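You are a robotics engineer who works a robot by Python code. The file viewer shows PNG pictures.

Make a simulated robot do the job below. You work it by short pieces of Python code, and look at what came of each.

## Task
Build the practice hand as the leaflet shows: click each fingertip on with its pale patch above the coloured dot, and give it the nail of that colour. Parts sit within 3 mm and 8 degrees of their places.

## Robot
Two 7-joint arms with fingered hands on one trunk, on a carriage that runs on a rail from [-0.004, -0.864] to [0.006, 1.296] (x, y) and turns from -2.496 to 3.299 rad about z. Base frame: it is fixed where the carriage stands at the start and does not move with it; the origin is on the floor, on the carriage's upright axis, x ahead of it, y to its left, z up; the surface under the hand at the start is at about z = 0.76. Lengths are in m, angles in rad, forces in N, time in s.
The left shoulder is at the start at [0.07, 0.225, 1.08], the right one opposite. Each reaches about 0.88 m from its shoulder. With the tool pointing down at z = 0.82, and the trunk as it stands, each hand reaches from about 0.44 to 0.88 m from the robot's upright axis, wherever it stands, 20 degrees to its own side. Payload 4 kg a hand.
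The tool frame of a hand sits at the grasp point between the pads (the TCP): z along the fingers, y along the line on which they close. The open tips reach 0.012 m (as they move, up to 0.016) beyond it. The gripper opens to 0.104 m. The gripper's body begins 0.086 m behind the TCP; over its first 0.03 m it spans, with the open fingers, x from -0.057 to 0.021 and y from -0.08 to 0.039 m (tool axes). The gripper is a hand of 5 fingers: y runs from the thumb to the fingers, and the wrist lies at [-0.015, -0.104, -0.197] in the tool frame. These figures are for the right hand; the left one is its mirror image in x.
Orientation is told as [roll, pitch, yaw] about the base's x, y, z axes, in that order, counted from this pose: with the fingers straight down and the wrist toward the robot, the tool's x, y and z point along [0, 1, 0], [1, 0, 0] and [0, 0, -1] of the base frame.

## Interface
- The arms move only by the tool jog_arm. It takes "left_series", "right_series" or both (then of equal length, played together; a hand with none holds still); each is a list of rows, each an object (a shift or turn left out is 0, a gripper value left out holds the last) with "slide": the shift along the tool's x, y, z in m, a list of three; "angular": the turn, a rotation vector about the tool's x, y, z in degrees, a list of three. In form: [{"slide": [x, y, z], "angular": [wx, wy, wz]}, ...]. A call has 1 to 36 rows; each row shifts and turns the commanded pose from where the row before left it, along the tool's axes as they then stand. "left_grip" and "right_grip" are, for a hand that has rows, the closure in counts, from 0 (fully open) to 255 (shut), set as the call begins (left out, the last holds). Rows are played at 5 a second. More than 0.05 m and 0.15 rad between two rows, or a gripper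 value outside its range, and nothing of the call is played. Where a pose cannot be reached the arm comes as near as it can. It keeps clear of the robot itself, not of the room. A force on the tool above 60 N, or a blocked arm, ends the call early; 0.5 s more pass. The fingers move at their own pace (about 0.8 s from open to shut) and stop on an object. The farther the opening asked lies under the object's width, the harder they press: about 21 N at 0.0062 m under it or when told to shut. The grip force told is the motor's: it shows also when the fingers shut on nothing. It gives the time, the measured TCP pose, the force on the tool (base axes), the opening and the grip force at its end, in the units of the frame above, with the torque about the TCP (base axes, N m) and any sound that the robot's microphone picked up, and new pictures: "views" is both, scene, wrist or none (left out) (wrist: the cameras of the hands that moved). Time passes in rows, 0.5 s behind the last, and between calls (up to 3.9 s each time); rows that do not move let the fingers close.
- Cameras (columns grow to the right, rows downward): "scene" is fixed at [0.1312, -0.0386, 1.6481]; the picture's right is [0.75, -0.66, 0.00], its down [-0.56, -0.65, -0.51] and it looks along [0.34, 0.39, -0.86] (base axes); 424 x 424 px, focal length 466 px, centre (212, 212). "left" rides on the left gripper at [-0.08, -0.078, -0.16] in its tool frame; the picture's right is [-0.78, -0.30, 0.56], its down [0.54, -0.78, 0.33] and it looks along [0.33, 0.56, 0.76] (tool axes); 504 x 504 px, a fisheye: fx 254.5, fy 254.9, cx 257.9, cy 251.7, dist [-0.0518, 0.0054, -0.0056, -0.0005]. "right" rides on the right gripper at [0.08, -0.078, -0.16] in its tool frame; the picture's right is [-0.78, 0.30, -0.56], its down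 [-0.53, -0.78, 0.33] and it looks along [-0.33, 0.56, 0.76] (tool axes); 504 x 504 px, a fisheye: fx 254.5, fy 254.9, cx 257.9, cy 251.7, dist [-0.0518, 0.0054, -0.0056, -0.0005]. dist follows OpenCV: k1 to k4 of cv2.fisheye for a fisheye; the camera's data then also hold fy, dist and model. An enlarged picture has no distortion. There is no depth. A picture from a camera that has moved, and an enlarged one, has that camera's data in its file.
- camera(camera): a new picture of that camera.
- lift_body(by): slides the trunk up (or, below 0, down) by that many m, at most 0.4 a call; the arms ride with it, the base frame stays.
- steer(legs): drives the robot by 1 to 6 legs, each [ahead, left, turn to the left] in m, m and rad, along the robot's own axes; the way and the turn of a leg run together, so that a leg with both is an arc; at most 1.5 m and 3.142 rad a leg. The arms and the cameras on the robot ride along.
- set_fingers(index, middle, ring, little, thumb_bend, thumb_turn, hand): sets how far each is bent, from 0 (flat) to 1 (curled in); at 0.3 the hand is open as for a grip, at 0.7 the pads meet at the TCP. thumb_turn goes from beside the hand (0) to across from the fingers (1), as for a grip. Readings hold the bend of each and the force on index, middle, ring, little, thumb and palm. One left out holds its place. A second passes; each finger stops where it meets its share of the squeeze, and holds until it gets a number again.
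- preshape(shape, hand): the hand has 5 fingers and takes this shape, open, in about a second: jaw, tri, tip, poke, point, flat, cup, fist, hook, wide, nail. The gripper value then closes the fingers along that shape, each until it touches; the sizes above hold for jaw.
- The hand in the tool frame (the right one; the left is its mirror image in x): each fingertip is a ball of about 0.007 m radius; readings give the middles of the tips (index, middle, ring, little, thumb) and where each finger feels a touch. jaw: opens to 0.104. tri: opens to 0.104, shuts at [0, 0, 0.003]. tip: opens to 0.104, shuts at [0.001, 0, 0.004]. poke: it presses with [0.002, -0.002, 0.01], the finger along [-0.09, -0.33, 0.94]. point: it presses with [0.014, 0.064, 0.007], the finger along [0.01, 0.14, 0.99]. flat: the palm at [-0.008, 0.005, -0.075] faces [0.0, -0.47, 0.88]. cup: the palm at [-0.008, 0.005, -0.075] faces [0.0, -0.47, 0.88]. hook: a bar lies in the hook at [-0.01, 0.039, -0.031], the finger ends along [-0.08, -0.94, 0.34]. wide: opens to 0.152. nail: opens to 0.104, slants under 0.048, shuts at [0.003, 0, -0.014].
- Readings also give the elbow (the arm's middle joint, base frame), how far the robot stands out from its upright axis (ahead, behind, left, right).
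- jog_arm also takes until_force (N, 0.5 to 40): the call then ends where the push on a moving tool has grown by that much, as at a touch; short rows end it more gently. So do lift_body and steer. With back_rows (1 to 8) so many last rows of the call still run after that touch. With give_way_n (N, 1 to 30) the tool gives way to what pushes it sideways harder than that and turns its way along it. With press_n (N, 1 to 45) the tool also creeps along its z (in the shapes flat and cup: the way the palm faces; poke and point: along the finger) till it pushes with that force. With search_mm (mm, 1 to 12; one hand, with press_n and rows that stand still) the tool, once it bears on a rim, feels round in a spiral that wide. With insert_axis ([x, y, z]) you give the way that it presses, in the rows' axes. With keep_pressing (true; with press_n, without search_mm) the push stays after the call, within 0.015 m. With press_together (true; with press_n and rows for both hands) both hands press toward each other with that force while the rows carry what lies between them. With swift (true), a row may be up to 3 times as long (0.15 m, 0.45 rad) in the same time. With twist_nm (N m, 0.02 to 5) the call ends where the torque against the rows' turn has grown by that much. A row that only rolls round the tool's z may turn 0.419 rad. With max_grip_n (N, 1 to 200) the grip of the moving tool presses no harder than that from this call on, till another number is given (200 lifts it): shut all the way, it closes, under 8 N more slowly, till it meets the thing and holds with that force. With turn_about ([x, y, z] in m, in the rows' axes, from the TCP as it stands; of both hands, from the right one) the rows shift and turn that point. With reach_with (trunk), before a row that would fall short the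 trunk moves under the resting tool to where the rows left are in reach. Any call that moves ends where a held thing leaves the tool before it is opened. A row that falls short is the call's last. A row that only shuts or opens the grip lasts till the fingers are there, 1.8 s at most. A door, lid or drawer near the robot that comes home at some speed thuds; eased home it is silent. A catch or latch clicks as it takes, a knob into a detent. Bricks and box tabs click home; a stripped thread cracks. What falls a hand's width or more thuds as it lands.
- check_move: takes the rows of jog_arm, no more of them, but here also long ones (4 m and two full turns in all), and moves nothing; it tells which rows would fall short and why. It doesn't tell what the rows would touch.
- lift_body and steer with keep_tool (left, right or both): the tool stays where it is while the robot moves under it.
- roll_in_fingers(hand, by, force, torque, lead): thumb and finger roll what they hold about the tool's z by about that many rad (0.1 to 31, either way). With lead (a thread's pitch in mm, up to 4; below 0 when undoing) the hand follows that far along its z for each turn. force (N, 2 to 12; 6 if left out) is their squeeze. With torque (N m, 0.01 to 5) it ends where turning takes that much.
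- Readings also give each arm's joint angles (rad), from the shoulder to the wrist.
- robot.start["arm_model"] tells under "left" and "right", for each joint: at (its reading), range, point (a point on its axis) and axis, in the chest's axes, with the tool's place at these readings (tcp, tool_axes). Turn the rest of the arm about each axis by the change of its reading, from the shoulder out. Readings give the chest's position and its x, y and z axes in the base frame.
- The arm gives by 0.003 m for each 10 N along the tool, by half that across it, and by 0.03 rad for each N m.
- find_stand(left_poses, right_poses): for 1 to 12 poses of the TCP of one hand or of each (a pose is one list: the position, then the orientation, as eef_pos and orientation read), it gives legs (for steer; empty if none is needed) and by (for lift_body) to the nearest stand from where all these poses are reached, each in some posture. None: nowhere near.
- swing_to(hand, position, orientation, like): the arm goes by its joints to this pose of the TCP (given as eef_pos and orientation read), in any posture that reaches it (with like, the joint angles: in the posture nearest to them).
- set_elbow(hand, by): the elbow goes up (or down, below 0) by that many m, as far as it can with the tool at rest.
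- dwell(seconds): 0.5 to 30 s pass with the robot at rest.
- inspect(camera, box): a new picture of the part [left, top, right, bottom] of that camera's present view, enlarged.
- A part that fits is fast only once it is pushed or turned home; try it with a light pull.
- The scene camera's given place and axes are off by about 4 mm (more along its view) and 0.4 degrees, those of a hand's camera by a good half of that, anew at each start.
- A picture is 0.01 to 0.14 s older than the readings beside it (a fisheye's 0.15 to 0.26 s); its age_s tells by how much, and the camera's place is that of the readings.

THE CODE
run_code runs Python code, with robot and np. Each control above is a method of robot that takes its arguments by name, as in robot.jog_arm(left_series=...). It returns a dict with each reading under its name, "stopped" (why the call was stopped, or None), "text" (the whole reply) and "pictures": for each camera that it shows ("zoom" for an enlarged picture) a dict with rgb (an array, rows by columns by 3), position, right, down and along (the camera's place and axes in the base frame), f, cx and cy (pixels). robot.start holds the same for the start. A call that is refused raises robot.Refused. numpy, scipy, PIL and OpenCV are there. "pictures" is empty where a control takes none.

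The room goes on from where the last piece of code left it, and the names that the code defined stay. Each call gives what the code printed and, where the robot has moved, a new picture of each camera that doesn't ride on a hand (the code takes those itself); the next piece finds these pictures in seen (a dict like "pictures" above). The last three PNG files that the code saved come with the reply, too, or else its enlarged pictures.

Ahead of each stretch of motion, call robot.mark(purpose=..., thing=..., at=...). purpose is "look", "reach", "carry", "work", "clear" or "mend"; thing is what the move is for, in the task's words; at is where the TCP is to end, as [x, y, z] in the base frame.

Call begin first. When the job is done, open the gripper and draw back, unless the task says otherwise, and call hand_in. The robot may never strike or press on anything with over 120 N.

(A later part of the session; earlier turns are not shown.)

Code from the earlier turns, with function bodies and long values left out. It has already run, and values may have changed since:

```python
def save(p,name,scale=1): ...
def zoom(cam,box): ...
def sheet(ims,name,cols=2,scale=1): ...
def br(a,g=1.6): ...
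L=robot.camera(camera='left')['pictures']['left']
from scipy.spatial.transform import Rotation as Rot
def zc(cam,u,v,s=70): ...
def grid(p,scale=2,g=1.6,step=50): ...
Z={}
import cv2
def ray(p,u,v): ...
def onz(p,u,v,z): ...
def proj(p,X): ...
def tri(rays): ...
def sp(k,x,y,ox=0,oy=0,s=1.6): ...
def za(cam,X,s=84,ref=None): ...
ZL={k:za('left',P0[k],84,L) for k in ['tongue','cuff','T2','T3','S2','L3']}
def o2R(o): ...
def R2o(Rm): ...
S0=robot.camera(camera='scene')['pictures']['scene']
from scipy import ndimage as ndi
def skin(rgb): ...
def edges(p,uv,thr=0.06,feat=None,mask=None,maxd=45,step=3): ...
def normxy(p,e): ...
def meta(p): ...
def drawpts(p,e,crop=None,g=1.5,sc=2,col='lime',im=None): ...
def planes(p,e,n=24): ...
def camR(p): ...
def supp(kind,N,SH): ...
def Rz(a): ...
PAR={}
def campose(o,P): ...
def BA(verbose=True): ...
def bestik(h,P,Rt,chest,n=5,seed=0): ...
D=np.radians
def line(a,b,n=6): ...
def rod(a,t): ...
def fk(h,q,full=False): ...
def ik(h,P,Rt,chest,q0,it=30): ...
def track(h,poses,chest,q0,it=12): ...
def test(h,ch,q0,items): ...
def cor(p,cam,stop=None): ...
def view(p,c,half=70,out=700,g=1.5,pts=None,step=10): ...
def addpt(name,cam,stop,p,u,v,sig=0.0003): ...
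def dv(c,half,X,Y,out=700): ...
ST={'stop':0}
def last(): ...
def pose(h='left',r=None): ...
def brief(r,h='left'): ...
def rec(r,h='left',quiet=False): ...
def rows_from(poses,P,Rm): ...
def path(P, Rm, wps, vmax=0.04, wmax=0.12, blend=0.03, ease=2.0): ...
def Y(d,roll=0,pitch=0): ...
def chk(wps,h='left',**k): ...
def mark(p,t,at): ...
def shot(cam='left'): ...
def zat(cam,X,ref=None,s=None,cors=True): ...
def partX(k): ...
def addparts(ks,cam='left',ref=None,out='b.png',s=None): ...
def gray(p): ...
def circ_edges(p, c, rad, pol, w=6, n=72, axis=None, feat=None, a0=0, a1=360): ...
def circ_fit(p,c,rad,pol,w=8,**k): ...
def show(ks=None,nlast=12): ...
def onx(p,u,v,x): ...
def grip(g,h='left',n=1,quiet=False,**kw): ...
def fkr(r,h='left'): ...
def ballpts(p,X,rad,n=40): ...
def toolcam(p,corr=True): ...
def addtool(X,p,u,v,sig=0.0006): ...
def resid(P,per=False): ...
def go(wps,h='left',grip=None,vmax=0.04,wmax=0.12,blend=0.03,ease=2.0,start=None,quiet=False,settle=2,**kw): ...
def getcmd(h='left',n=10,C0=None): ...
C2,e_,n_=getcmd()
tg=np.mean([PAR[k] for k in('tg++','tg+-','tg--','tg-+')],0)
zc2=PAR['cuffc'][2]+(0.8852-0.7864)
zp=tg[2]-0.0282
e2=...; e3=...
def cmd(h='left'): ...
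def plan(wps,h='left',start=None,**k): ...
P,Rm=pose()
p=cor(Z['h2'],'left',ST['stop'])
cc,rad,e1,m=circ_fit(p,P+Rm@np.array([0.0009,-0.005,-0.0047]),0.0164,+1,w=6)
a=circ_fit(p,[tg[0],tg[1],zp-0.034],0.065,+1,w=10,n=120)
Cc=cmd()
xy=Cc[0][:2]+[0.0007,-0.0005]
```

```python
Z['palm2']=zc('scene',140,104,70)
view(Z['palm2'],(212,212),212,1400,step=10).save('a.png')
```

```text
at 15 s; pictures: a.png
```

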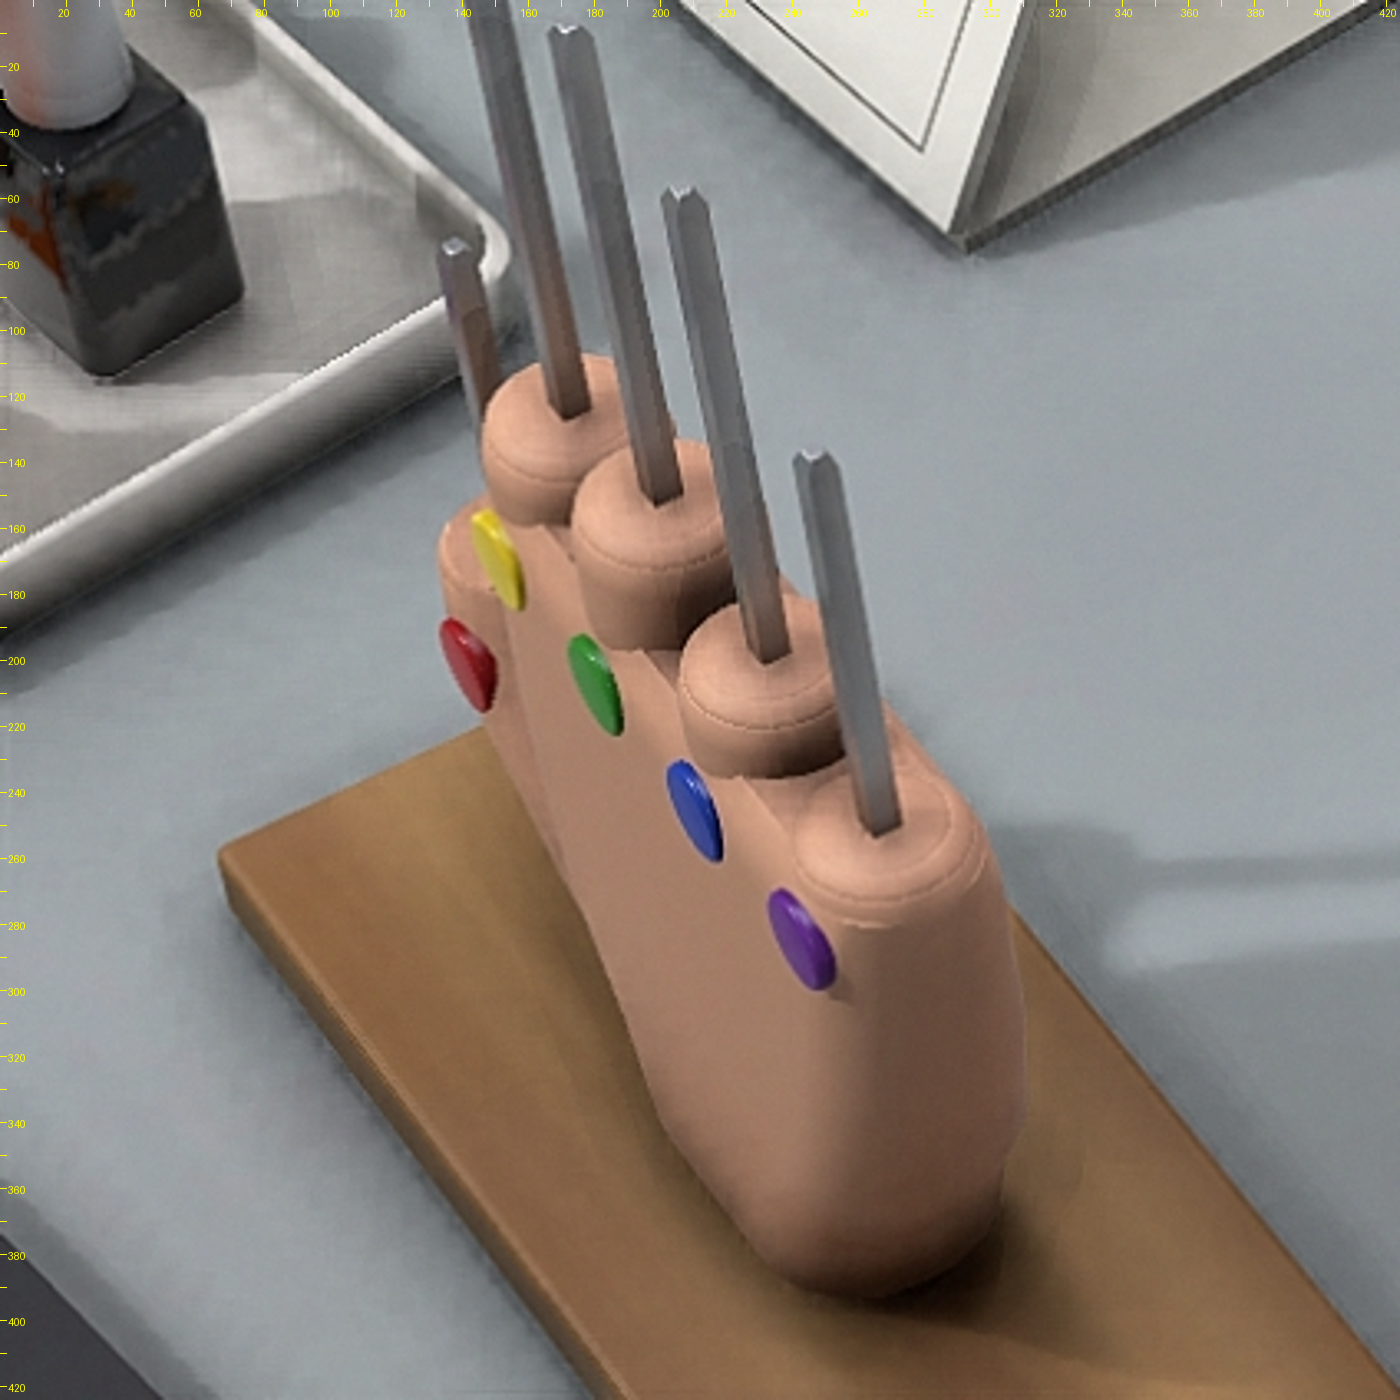

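```python
Z['palm3']=zc('scene',135,95,70)
ps=cor(Z['palm2'],'scene');k_=424/1400
zb=PAR['z'][0]+0.010
b1=onz(ps,222*k_,853*k_,zb);b2=onz(ps,628*k_,1398*k_,zb);b3=onz(ps,1012*k_,905*k_,zb);b4=onz(ps,1398*k_,1362*k_,zb)
print(b1,b2,b3,b4,np.degrees(np.arctan2(*(b1-b2)[:2])),np.degrees(np.arctan2(*(b3-b4)[:2])))
def onplane(p,u,v,X0,n):
    o,d=ray(p,u,v);return o+d*((X0-o)@n)/(d@n)
for yw in(-8.5,):
    n=Rz(D(yw))@[1,0,0];t=Rz(D(yw))@[0,1,0];X0=PAR['seatP0']
    for nm,(u,v) in dict(s0=(878,824),s1=(767,650),s2=(660,493),s3=(568,406),t0=(815,456),t1=(683,192),t2=(568,31),t4=(454,246)).items():
        X=onplane(ps,u*k_,v*k_,X0,n);print(nm,X,'along',round((X-X0)@t,4))
    for nm,(u,v) in dict(pur=(800,938),blu=(694,810),grn=(595,684),yel=(497,559),red=(467,665)).items():
        X=onplane(ps,u*k_,v*k_,X0-n*0.0135,n);print(nm,X,'along',round((X-X0)@t,4))
# leaflet plane rectification
sc_=cor(S0,'scene');A_=onz(sc_,234,154,0.761);B_=onz(sc_,378,273,0.761)
TL=tri([ray(sc_,291,33.5),ray(cor(L,'left',0),343/1.6,215/1.6)])[0];print(A_,B_,TL)
ex=(B_-A_)/np.linalg.norm(B_-A_);ey=(TL-A_)-ex*((TL-A_)@ex);ey/=np.linalg.norm(ey);nl=np.cross(ex,ey)
def rectify(p,c,half,out=900):
    g=np.linspace(-half,half,out);X=c+g[None,:,None]*ex-g[:,None,None]*ey
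    uv=proj(p,X.reshape(-1,3)).reshape(out,out,2).astype(np.float32)-.5
    return cv2.remap(p['rgb'],uv[...,0],uv[...,1],cv2.INTER_CUBIC)
p1=cor(zc('scene',347,223,44),'scene');p2=cor(zc('scene',275,163,44),'scene')
sheet([br(rectify(p1,onplane(sc_,347,223,A_,nl),0.04),2),br(rectify(p2,onplane(sc_,275,163,A_,nl),0.04),2)],'a.png')
view(Z['palm3'],(212,120),100,700).save('b.png')
```

```text
[0.4924 0.7527 0.7692] [0.4773 0.6461 0.7692] [0.5616 0.6786 0.7692] [0.5508 0.5879 0.7692] 8.065727708126467 6.8354930277635155
s0 [0.5129 0.6236 0.8606] along 0.0
s1 [0.5165 0.6478 0.8674] along 0.0245
s2 [0.5201 0.6721 0.8717] along 0.049
s3 [0.5238 0.6965 0.8653] along 0.0737
t0 [0.5128 0.6228 0.9177] along -0.0007
t1 [0.5164 0.6471 0.9363] along 0.0238
t2 [0.5201 0.6722 0.9397] along 0.0492
t4 [0.5278 0.7238 0.8684] along 0.1013
pur [0.4989 0.6212 0.854 ] along -0.0044
blu [0.5027 0.647  0.8518] along 0.0216
grn [0.5063 0.6712 0.8512] along 0.0461
yel [0.51   0.6956 0.8507] along 0.0708
red [0.5129 0.7149 0.8169] along 0.0903
[0.6271 0.4581 0.761 ] [0.6368 0.0354 0.761 ] [0.7713 0.4569 1.0279]
at 15 s; pictures: a.png, b.png
```

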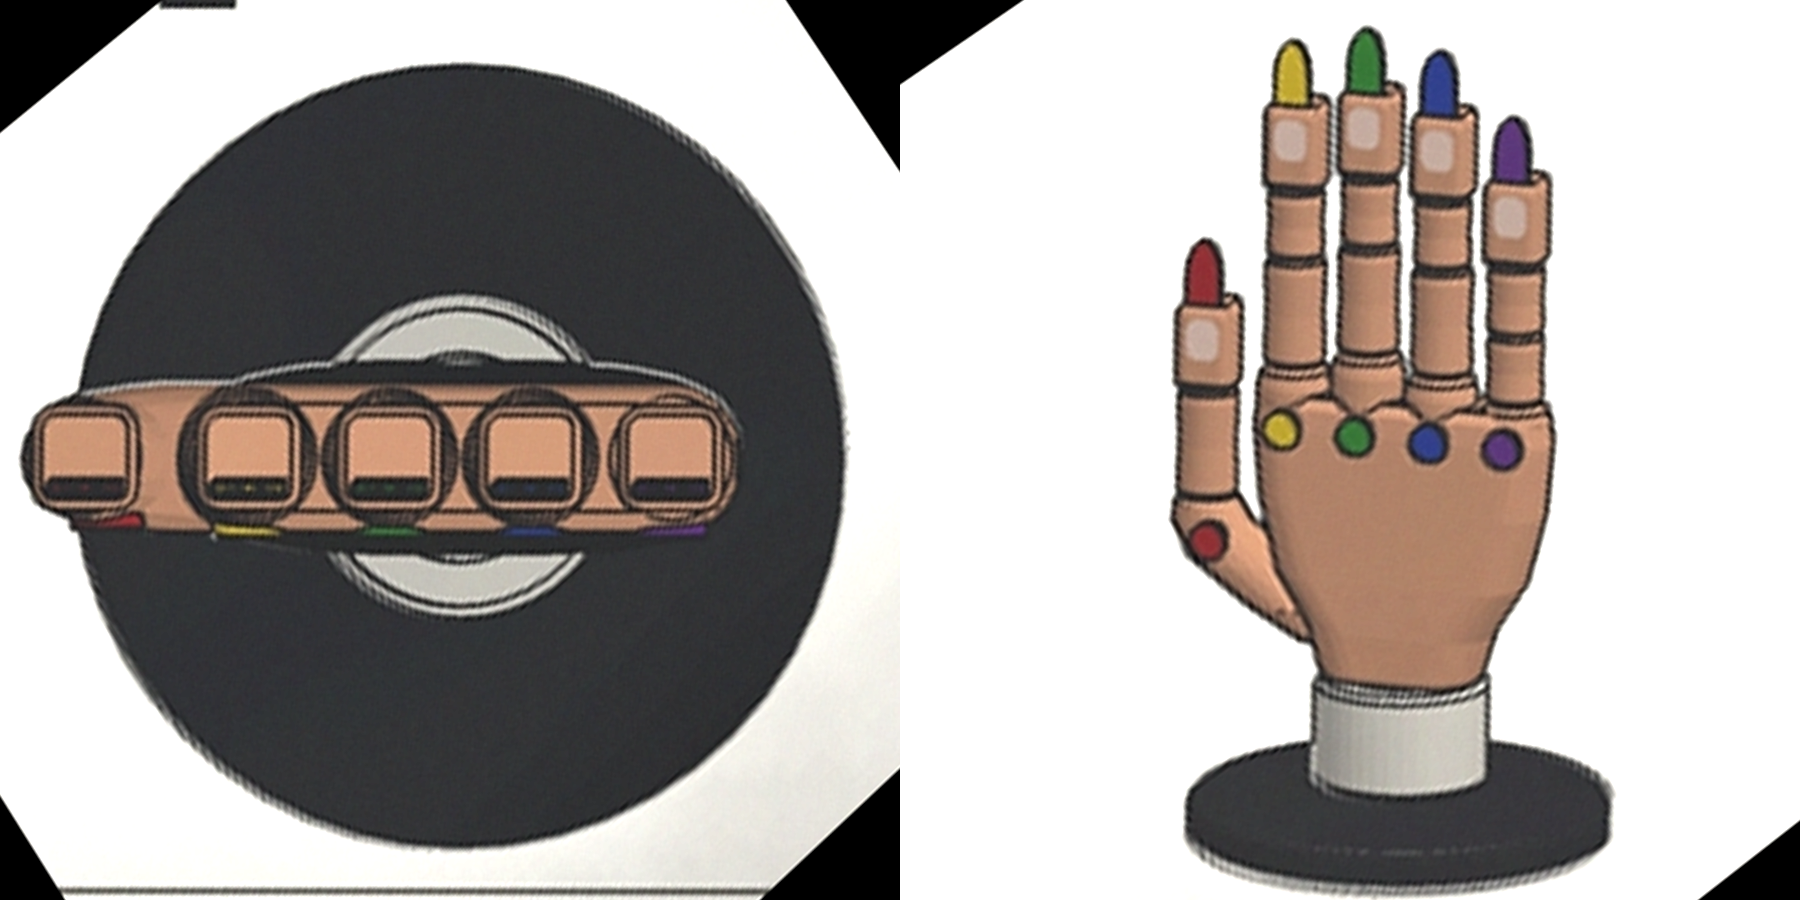

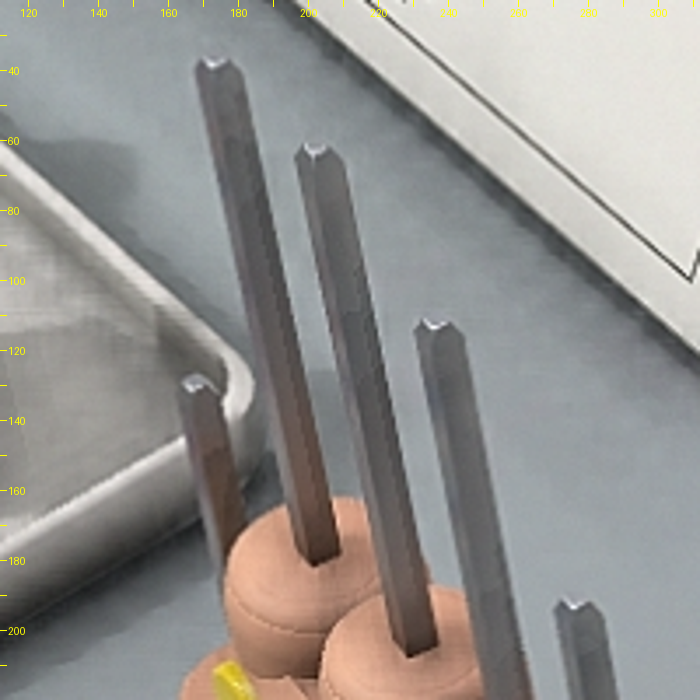

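```python
yawP=-7.6
tP=Rz(D(yawP))@np.array([0,1,0.]);nP=Rz(D(yawP))@np.array([1,0,0.])
G=PAR['seatP0']+0.030*tP;G[2]=0.838
Rg=Rz(D(yawP))@Y(0,60);print(Rg.T)
pre=G-0.075*Rg[:,2]+[0,0,0.012]
Cc=cmd();up=np.r_[Cc[0][:2],0.872]
wps=[(up,Y(18,3)),((up+pre)/2+[0,-0.01,0.02],Rz(D(5))@Y(0,32)),(pre,Rg)]
chk(wps+[(G,Rg),(G+[0,0,0.08],Rg),(np.array([0.4465,0.421,0.92]),Y(0,60))])
```

```text
[[ 0.0661  0.4956  0.866 ]
 [ 0.9912 -0.1323  0.    ]
 [ 0.1145  0.8584 -0.5   ]]
23 every row is in reach
left fingertips at the last pose, as now bent (base frame): [[0.47, 0.419, 0.91], [0.47, 0.427, 0.926], [0.443, 0.377, 0.974], [0.441, 0.378, 0.987], [0.409, 0.423, 0.919]]
at 15 s; pictures: scene
```

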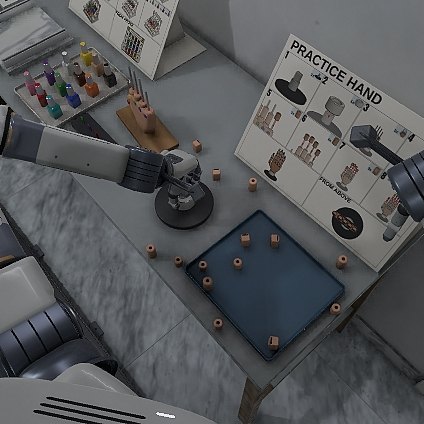

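```python
def go(wps,h='left',grip=None,vmax=0.04,wmax=0.12,blend=0.03,ease=2.0,start=None,quiet=False,settle=2,wait=0,**kw):
    rows,ps=plan(wps,h,start=start,vmax=vmax,wmax=wmax,blend=blend,ease=ease)
    a={h+'_series':[{}]*wait+rows+[{}]*settle}
    if grip is not None: a[h+'_grip']=int(grip)
    r=rec(robot.jog_arm(**a,**kw),h,quiet);P,Rm=pose(h)
    if not quiet: print('  err mm',np.round((P-wps[-1][0])*1e3,2),'deg',np.round(np.degrees(Rot.from_matrix(Rm@wps[-1][1].T).as_rotvec()),2))
    return r
def brief(r,h='left'):
    print('t',r['time'],'stop',r['stopped'],'pos',r[h+'_eef_pos'],'ori',r[h+'_orientation'],'F',r[h+'_contact_force'],'T',r[h+'_wrist_torque'],'w',r[h+'_gripper_width'],r[h+'_gripper_force'])
    print('  ff',r[h+'_finger forces'],'bend',r[h+'_bend'],'q',r[h+'_joint angles'],'elbow',r[h+'_elbow'],'chest',r['chest position'][2])
    print('  tips',r[h+'_fingertips'])
    o='right' if h=='left' else 'left'
    for k in r:
        if k not in robot.start and not k.startswith(o+'_mean') and not k.startswith('stopped in') and 'joints allow' not in k: print('  ',k,r[k])
    for l in r['text'].split('\n'):
        if l.split(':')[0] not in r: print('  >>',l)
mark('clear','cuff',up)
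r=go(wps[:1],grip=60,wait=2,settle=0,quiet=True,ease=1.0);print(r['stopped'])
mark('reach','palm',G)
r=go(wps[1:],blend=0.06,settle=0)
r=rec(robot.set_fingers(ring=0.25,little=0.25,hand='left'))
Lp=shot();sheet([br(Lp['rgb'],1.6)],'a.png',1,2)
Z['g1']=zat('left',G+[0,0,0.02],Lp,s=190);view(Z['g1'],(252,252),252,1200,step=20).save('b.png')
```

```text
None
t 19.8 stop None pos [0.5083, 0.5897, 0.8865] ori [1.05, -0.003, -0.133] F [0.5, -0.5, -0.2] T [0.02, 0.02, 0.0] w 0.0806 0.0
  ff [0.0, 0.0, 0.1, 0.0, 0.0, 0.0] bend [0.39, 0.39, 0.95, 0.96, 0.39, 0.99] q [-0.52, 2.187, -0.182, 2.004, 0.246, -0.976, 1.141] elbow [0.184, 0.5036, 1.2396] chest 1.0819
  tips [[-0.0085, 0.0475, 0.0035], [0.0086, 0.0468, 0.0036], [0.0253, -0.0064, -0.0556], [0.0371, -0.0087, -0.0615], [-0.0001, -0.0479, 0.0041]]
  err mm [ 0.05  0.77 -1.  ] deg [ 0.14 -0.19 -0.02]
t 21.1 stop None pos [0.5082, 0.5895, 0.8864] ori [1.047, -0.003, -0.133] F [0.3, -0.7, 0.2] T [0.03, -0.01, -0.03] w 0.0805 0.0
  ff [0.1, 0.0, 0.1, 0.0, 0.0, 0.1] bend [0.39, 0.39, 0.86, 0.88, 0.39, 0.99] q [-0.52, 2.187, -0.182, 2.004, 0.248, -0.976, 1.141] elbow [0.184, 0.5036, 1.2396] chest 1.0818
  tips [[-0.0085, 0.0475, 0.0035], [0.0086, 0.0468, 0.0036], [0.0271, -0.0045, -0.0415], [0.0385, -0.0065, -0.0496], [-0.0001, -0.0479, 0.0041]]
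   left_mean force [-0.08, 0.11, -0.09]
at 21 s; pictures: scene, a.png, b.png
```

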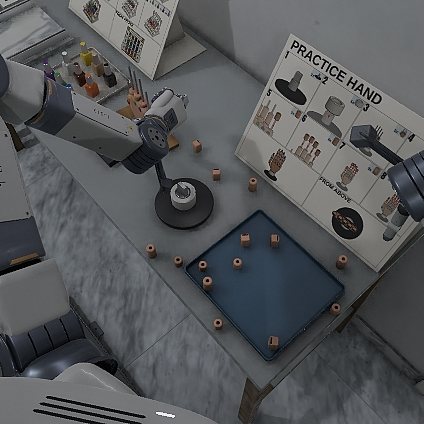

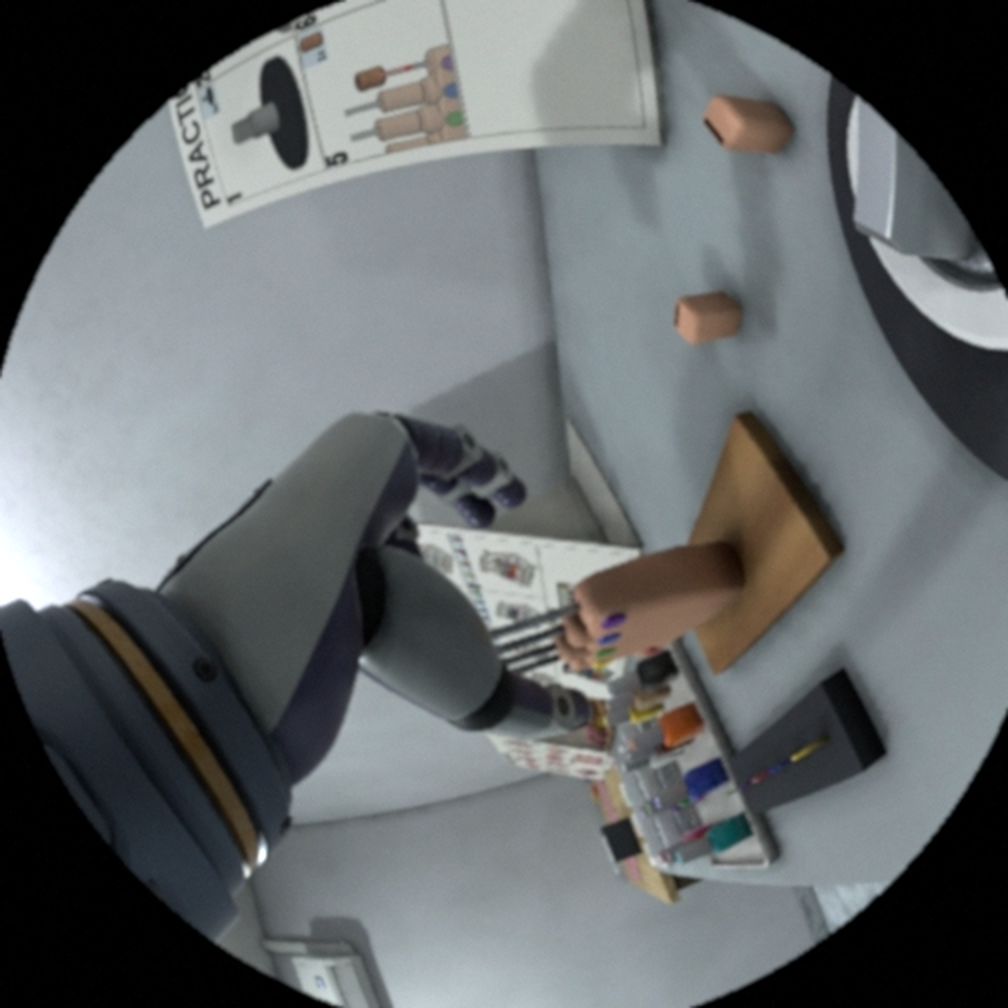

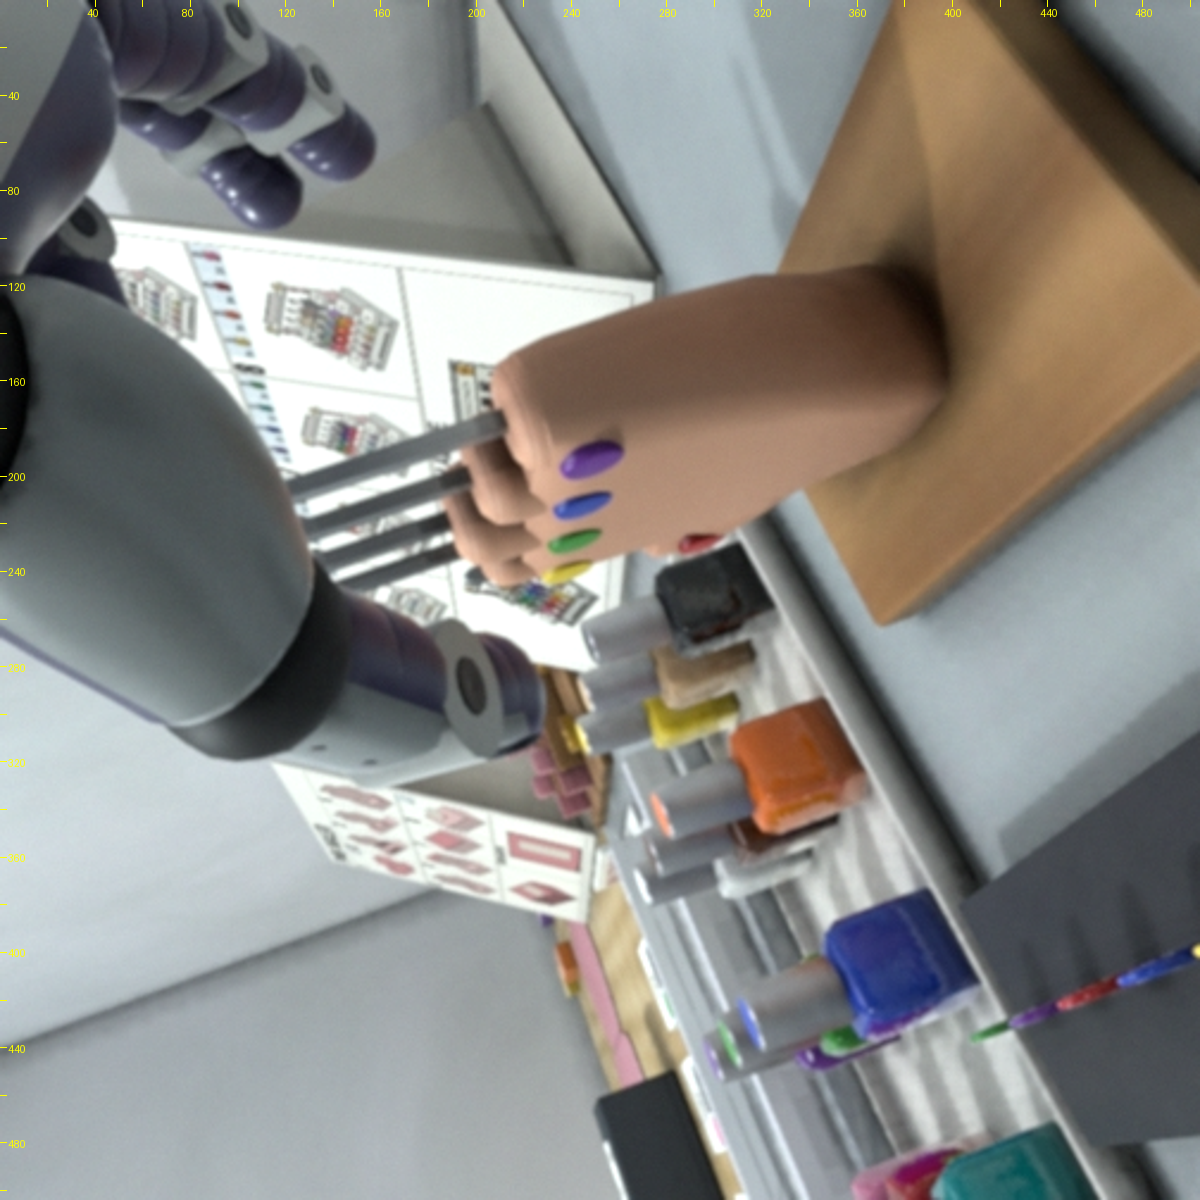

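```python
HUE=dict(pur=(280,25),blu=(222,18),grn=(122,30),yel=(54,14),red=(355,11))
def colmask(rgb,c,smin=0.4):
    hsv=cv2.cvtColor(cv2.GaussianBlur(rgb,(0,0),0.8).astype(np.float32)/255,cv2.COLOR_RGB2HSV);h,w=HUE[c]
    return (abs((hsv[...,0]-h+180)%360-180)<w)&(hsv[...,1]>smin)
def blob(p,c,uv,maxd=40,smin=0.35):
    m=ndi.binary_fill_holes(ndi.binary_closing(colmask(p['rgb'],c,smin),iterations=2));lab,n=ndi.label(m);best=None
    for i in range(1,n+1):
        ys,xs=np.nonzero(lab==i)
        if len(xs)<25: continue
        hull=cv2.convexHull(np.c_[xs,ys].astype(np.float32));M=cv2.moments(hull)
        if M['m00']<10: continue
        cx,cy=M['m10']/M['m00']+.5,M['m01']/M['m00']+.5;d=np.hypot(cx-uv[0],cy-uv[1])
        if d<maxd and(best is None or d<best[0]): best=(d,cx,cy,hull[:,0,:]+.5)
    return best
dots0=dict(pur=[0.4989,0.6212,0.854],blu=[0.5027,0.647,0.8518],grn=[0.5063,0.6712,0.8512],yel=[0.51,0.6956,0.8507],red=[0.5129,0.7149,0.8169])
Z['g2']=zat('left',np.array(dots0['blu']),Lp,s=84);ims=[]
for key,cam,st in(('palm2','scene',0),('g2','left',ST['stop'])):
    p=cor(Z[key],cam,st);pts=[]
    for c in dots0:
        b=blob(p,c,proj(p,dots0[c]))
        if b: 
            pts+=[(b[3],'white'),(b[1:3],'cyan')]
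            addpt('d0'+c,cam,st,Z[key],b[1],b[2],0.0003 if c in('pur','blu','grn') else 0.001)
    ims.append(view(Z[key],(212,252),212,800,step=20,pts=pts))
sheet(ims,'a.png')
addparts(['T1','T2'],ref=Lp)
sd=BA(False);show()
r=rec(robot.dwell(seconds=0.5))
```

```text
z [0.7595 0.0043] [0.001  0.0002]
shape [0.0088 0.0359 0.0214 0.0028 0.0088 0.0268 0.0041 0.0024] [0.0001 0.0011 0.0011 0.0008 0.0001 0.001  0.0003 0.0008]
scene [-0.0002  0.0019  0.0041  0.0068 -0.0067  0.0096] [0.0018 0.0016 0.0027 0.0014 0.0015 0.0018]
left [-0.0005  0.0001 -0.0031  0.0005  0.0036  0.0004] [0.0005 0.0005 0.001  0.0017 0.0015 0.0018]
right [-0.0018  0.0014  0.0001  0.0017 -0.0019  0.0042] [0.0016 0.0014 0.0013 0.0029 0.003  0.0025]
tg++ [0.4495 0.4362 0.8382] [0.0008 0.0008 0.0014]
tg+- [0.4496 0.4161 0.8385] [0.0008 0.0008 0.0013]
tg-- [0.4438 0.416  0.8388] [0.0008 0.0008 0.0013]
tg-+ [0.4433 0.4361 0.8384] [0.0008 0.0008 0.0014]
cuffc [0.6293 0.6029 0.7916] [0.0007 0.0007 0.0009]
seatP0 [0.5132 0.6232 0.8612] [0.0008 0.0009 0.001 ]
d0pur [0.5016 0.6245 0.8496] [0.0008 0.0009 0.0009]
d0blu [0.5045 0.6488 0.8499] [0.0008 0.001  0.0009]
d0grn [0.5079 0.6726 0.8499] [0.0008 0.001  0.0009]
d0yel [0.5112 0.6962 0.8501] [0.0013 0.0021 0.0015]
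d0red [0.5159 0.7188 0.8128] [0.0014 0.0024 0.0017]
[('right', 0, 'S5', 0.86), ('left', 5, 'S1', 0.76), ('left', 10, 'T1', 0.12), ('left', 10, 'T2', 0.13), ('left', 10, 'd0pur', 0.17), ('left', 10, 'd0blu', 0.06), ('left', 10, 'd0grn', 0.06), ('left', 10, 'd0yel', 0.03), ('left', 10, 'd0red', 0.05)]
t 21.6 stop None pos [0.5082, 0.5895, 0.8864] ori [1.047, -0.003, -0.133] F [-0.7, -1.0, -0.4] T [-0.03, 0.0, 0.02] w 0.0805 0.1
  ff [0.1, 0.0, 0.0, 0.0, 0.0, 0.0] bend [0.39, 0.39, 0.82, 0.84, 0.39, 0.99] q [-0.52, 2.187, -0.182, 2.004, 0.248, -0.976, 1.141] elbow [0.184, 0.5036, 1.2396] chest 1.0818
  tips [[-0.0085, 0.0475, 0.0035], [0.0086, 0.0468, 0.0036], [0.0266, 0.0004, -0.0346], [0.0384, -0.0025, -0.0437], [-0.0001, -0.0479, 0.0041]]
   left_mean force [-0.19, 0.47, -0.02]
at 22 s; pictures: scene, a.png, b.png
```

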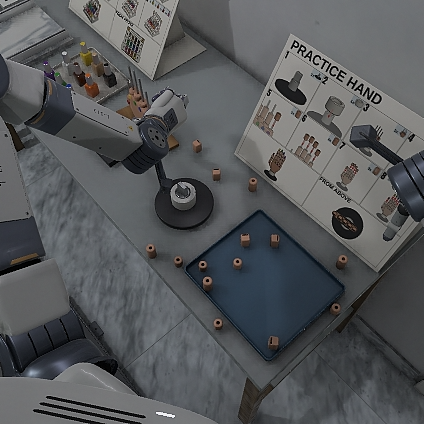

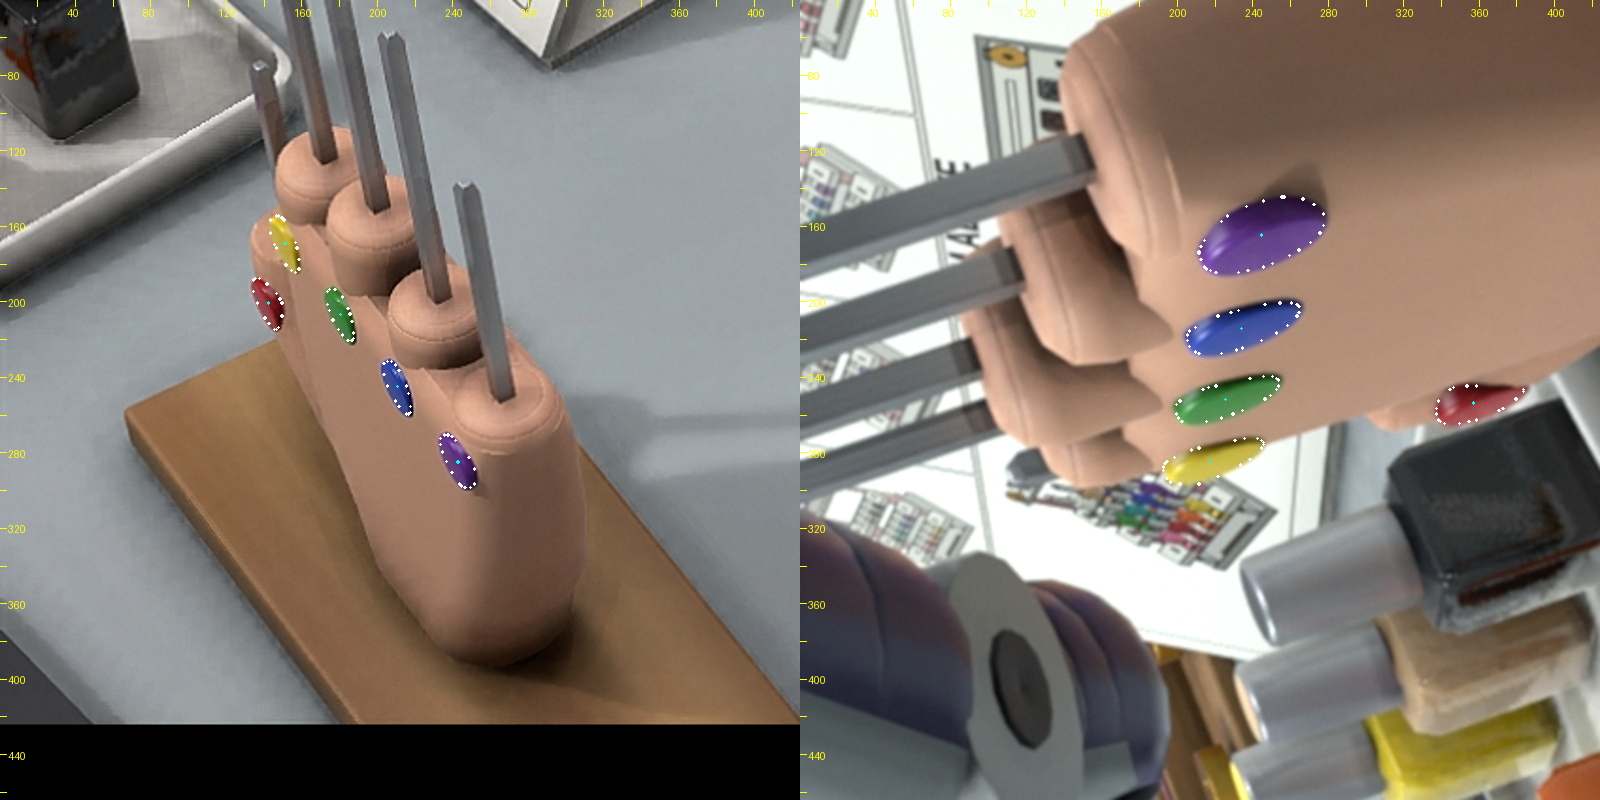

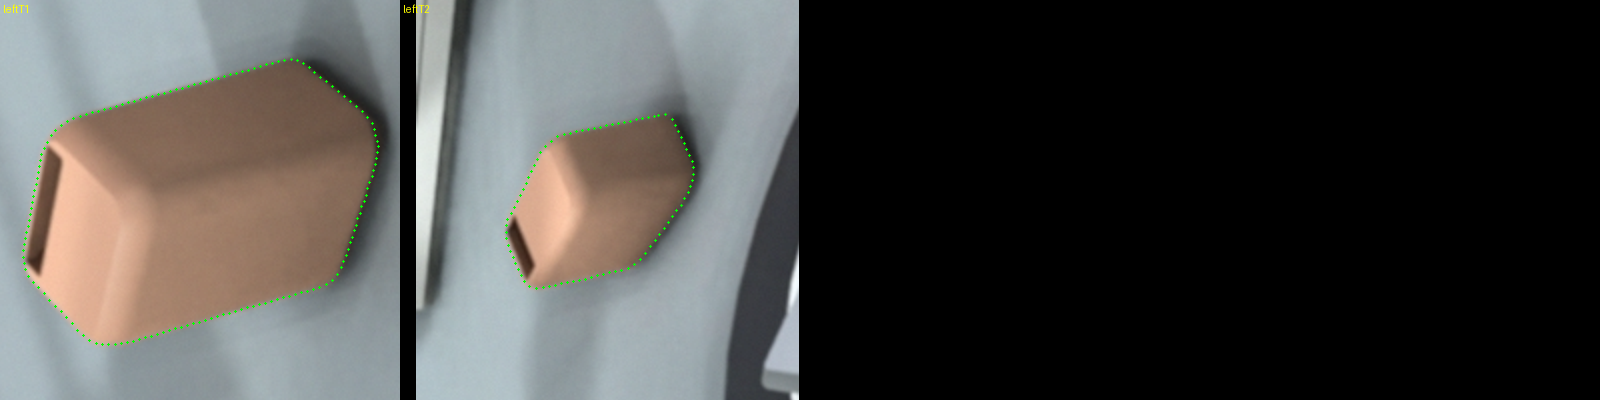

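```python
yawP=-8.0
tP=Rz(D(yawP))@np.array([0,1,0.]);nP=Rz(D(yawP))@np.array([1,0,0.])
G=PAR['seatP0']+0.029*tP;G[2]=0.836
Rg=Rz(D(yawP))@Y(0,60)
r=rec(robot.preshape(shape='jaw',hand='left'))
assert r['left_bend'][2]<0.4
r=go([(G,Rg)],grip=100,vmax=0.025,max_grip_n=200)
Lp=shot();Z['g3']=zat('left',G,Lp,s=190);view(Z['g3'],(252,252),252,1200,step=20).save('b.png')
```

```text
t 22.5 stop None pos [0.5082, 0.5896, 0.8864] ori [1.047, -0.003, -0.133] F [0.8, -0.7, -0.4] T [-0.02, -0.01, 0.01] w 0.0959 0.1
  ff [0.0, 0.1, 0.0, 0.0, 0.0, 0.0] bend [0.31, 0.3, 0.33, 0.39, 0.34, 0.97] q [-0.52, 2.187, -0.182, 2.004, 0.248, -0.976, 1.141] elbow [0.184, 0.5036, 1.2396] chest 1.0818
  tips [[-0.0055, 0.0579, 0.0031], [0.0109, 0.0592, 0.0036], [0.0272, 0.0551, 0.0013], [0.0422, 0.05, -0.0169], [0.0001, -0.0592, 0.0018]]
getcmd? 0.0026347605044535483 8
t 24.6 stop None pos [0.5157, 0.6527, 0.8364] ori [1.048, -0.001, -0.14] F [0.1, -0.4, 0.6] T [0.01, -0.02, -0.01] w 0.064 0.1
  ff [0.1, 0.1, 0.0, 0.1, 0.0, 0.1] bend [0.46, 0.46, 0.46, 0.45, 0.45, 0.99] q [-0.667, 2.07, -0.154, 1.787, 0.084, -0.841, 1.189] elbow [0.1864, 0.5243, 1.1907] chest 1.0801
  tips [[-0.0064, 0.0389, 0.0037], [0.011, 0.039, 0.0039], [0.0272, 0.0387, -0.0001], [0.0427, 0.042, -0.0113], [0.0006, -0.0401, 0.0034]]
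   left_mean force [0.36, -0.15, -0.17]
  err mm [-1.53  0.8   0.4 ] deg [ 0.04 -0.06 -0.02]
at 25 s; pictures: scene, b.png
```

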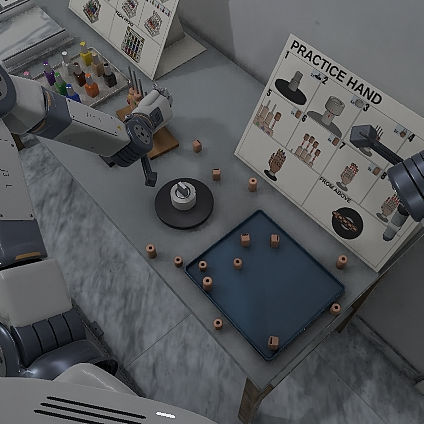

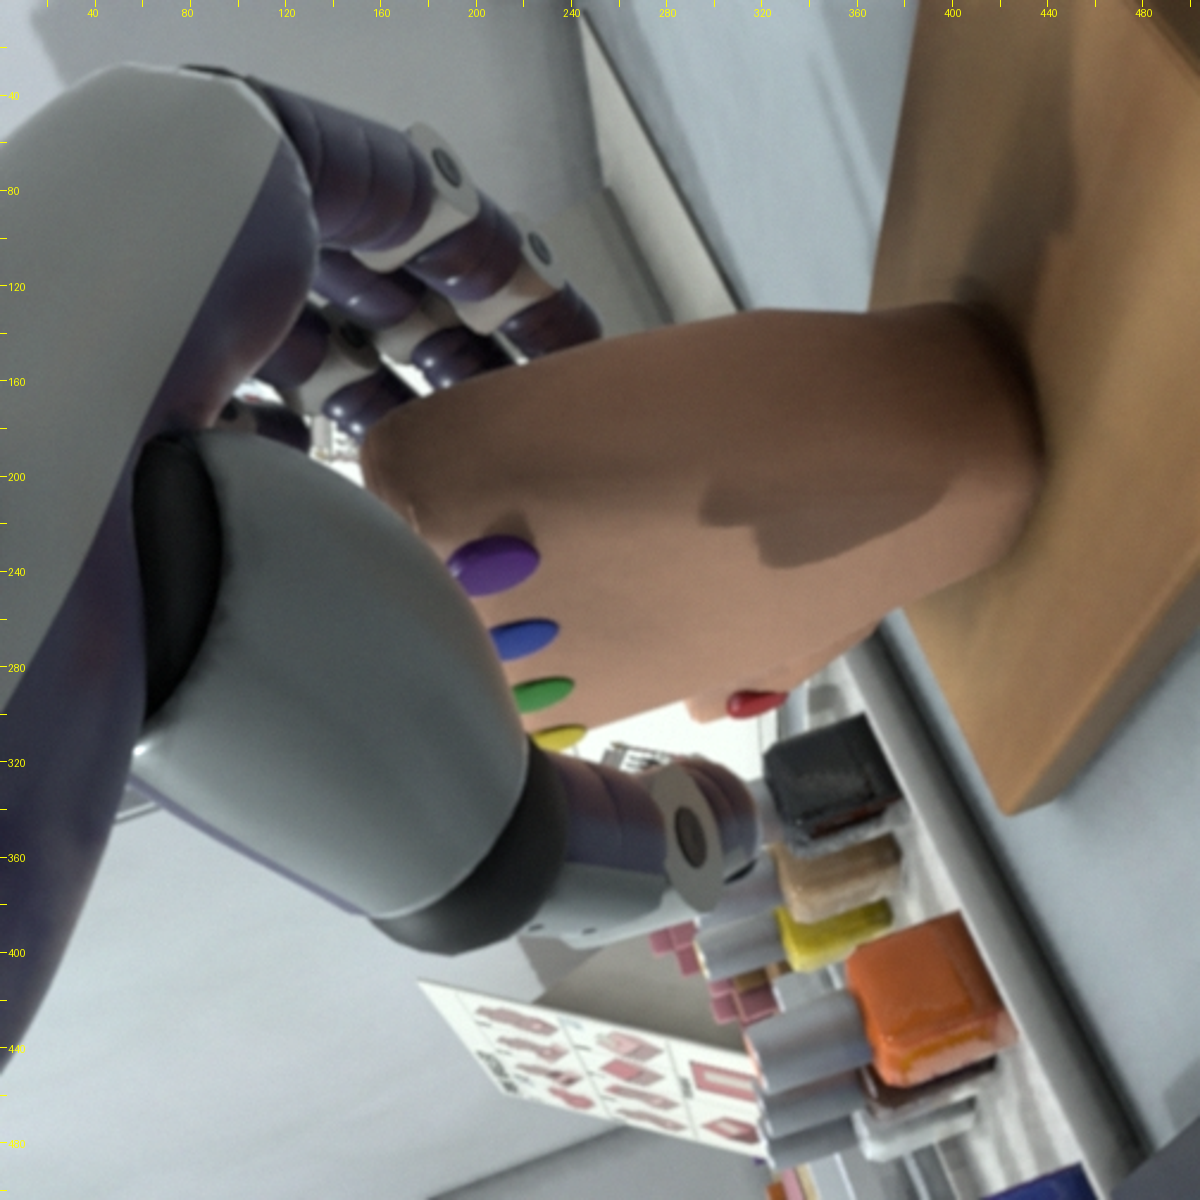

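```python
BOXP=[170,205,400,435]
Z['g4']=zoom('left',BOXP);stG=ST['stop'];rG=last()
r=rec(robot.set_fingers(index=0.75,middle=0.75,thumb_bend=0.75,hand='left'))
Z['g5']=zoom('left',BOXP);sheet([view(Z[k],(252,252),252,900,step=20) for k in('g4','g5')],'a.png')
```

```text
t 25.8 stop None pos [0.5153, 0.6523, 0.8369] ori [1.048, -0.001, -0.14] F [-2.0, -0.9, 0.4] T [-0.04, 0.03, 0.03] w 0.022 14.5
  ff [6.9, 6.7, 0.0, 0.1, 15.0, 0.0] bend [0.58, 0.59, 0.46, 0.45, 0.68, 1.0] q [-0.665, 2.072, -0.155, 1.789, 0.086, -0.843, 1.187] elbow [0.1842, 0.5226, 1.1963] chest 1.0801
  tips [[-0.0074, 0.0226, 0.0041], [0.0116, 0.0211, 0.0034], [0.0272, 0.0387, -0.0001], [0.0427, 0.042, -0.0113], [-0.0017, -0.0148, 0.004]]
   left_mean force [-0.88, -0.08, 0.27]
   left_touch [[-0.0075, 0.0179, 0.0037], [0.012, 0.0174, 0.0029], None, None, [-0.0019, -0.0088, 0.0049]]
at 26 s; pictures: scene, a.png
```

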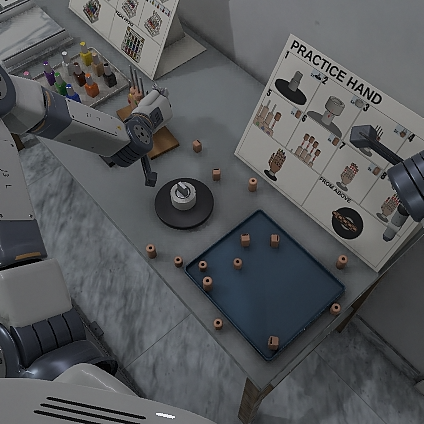

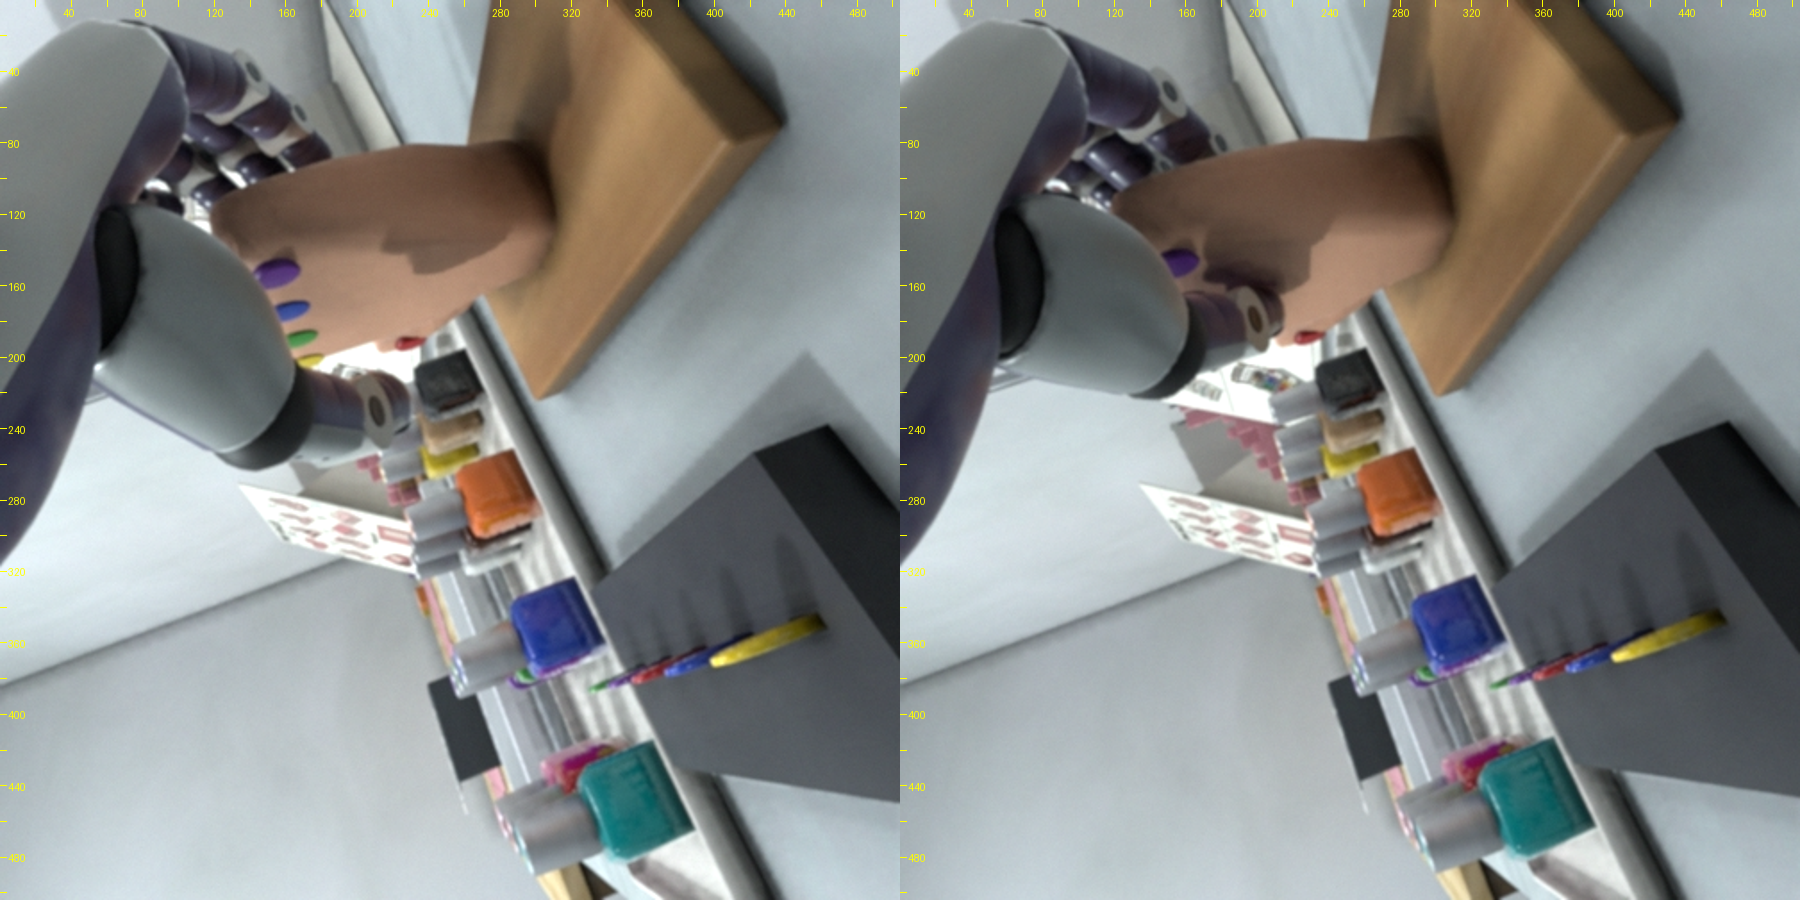

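```python
Z['nailsL']=zc('left',368,375,84);stN=ST['stop']
mark('carry','palm',[0.4465,0.420,0.876])
Cc=cmd();r=go([(Cc[0]+[0.0005,0,0.05],Cc[1])],vmax=0.015,start=Cc)
Z['g6']=zoom('left',[170,205,400,435]);Z['g7']=zc('scene',142,104,80)
sheet([view(Z['g6'],(252,252),252,900,step=20),view(Z['g7'],(212,212),212,900,step=20)],'a.png')
```

```text
t 27.6 stop None pos [0.5166, 0.652, 0.8861] ori [1.048, -0.001, -0.14] F [0.0, -0.6, -1.4] T [0.0, 0.0, 0.01] w 0.0221 13.6
  ff [7.7, 6.2, 0.0, 0.0, 13.7, 0.0] bend [0.58, 0.6, 0.46, 0.45, 0.68, 1.0] q [-0.482, 2.152, -0.276, 1.838, 0.18, -0.785, 1.147] elbow [0.1707, 0.5132, 1.2326] chest 1.0805
  tips [[-0.0074, 0.0226, 0.0041], [0.0116, 0.0211, 0.0034], [0.0272, 0.0387, -0.0001], [0.0427, 0.042, -0.0113], [-0.0017, -0.0148, 0.004]]
   left_mean force [-0.39, 0.44, -2.28]
   left_touch [[-0.0081, 0.0176, 0.0044], [0.012, 0.0172, 0.0041], None, None, [-0.0026, -0.0092, 0.005]]
  err mm [ 0.16 -0.28  0.35] deg [ 0.05  0.02 -0.07]
at 28 s; pictures: scene, a.png
```

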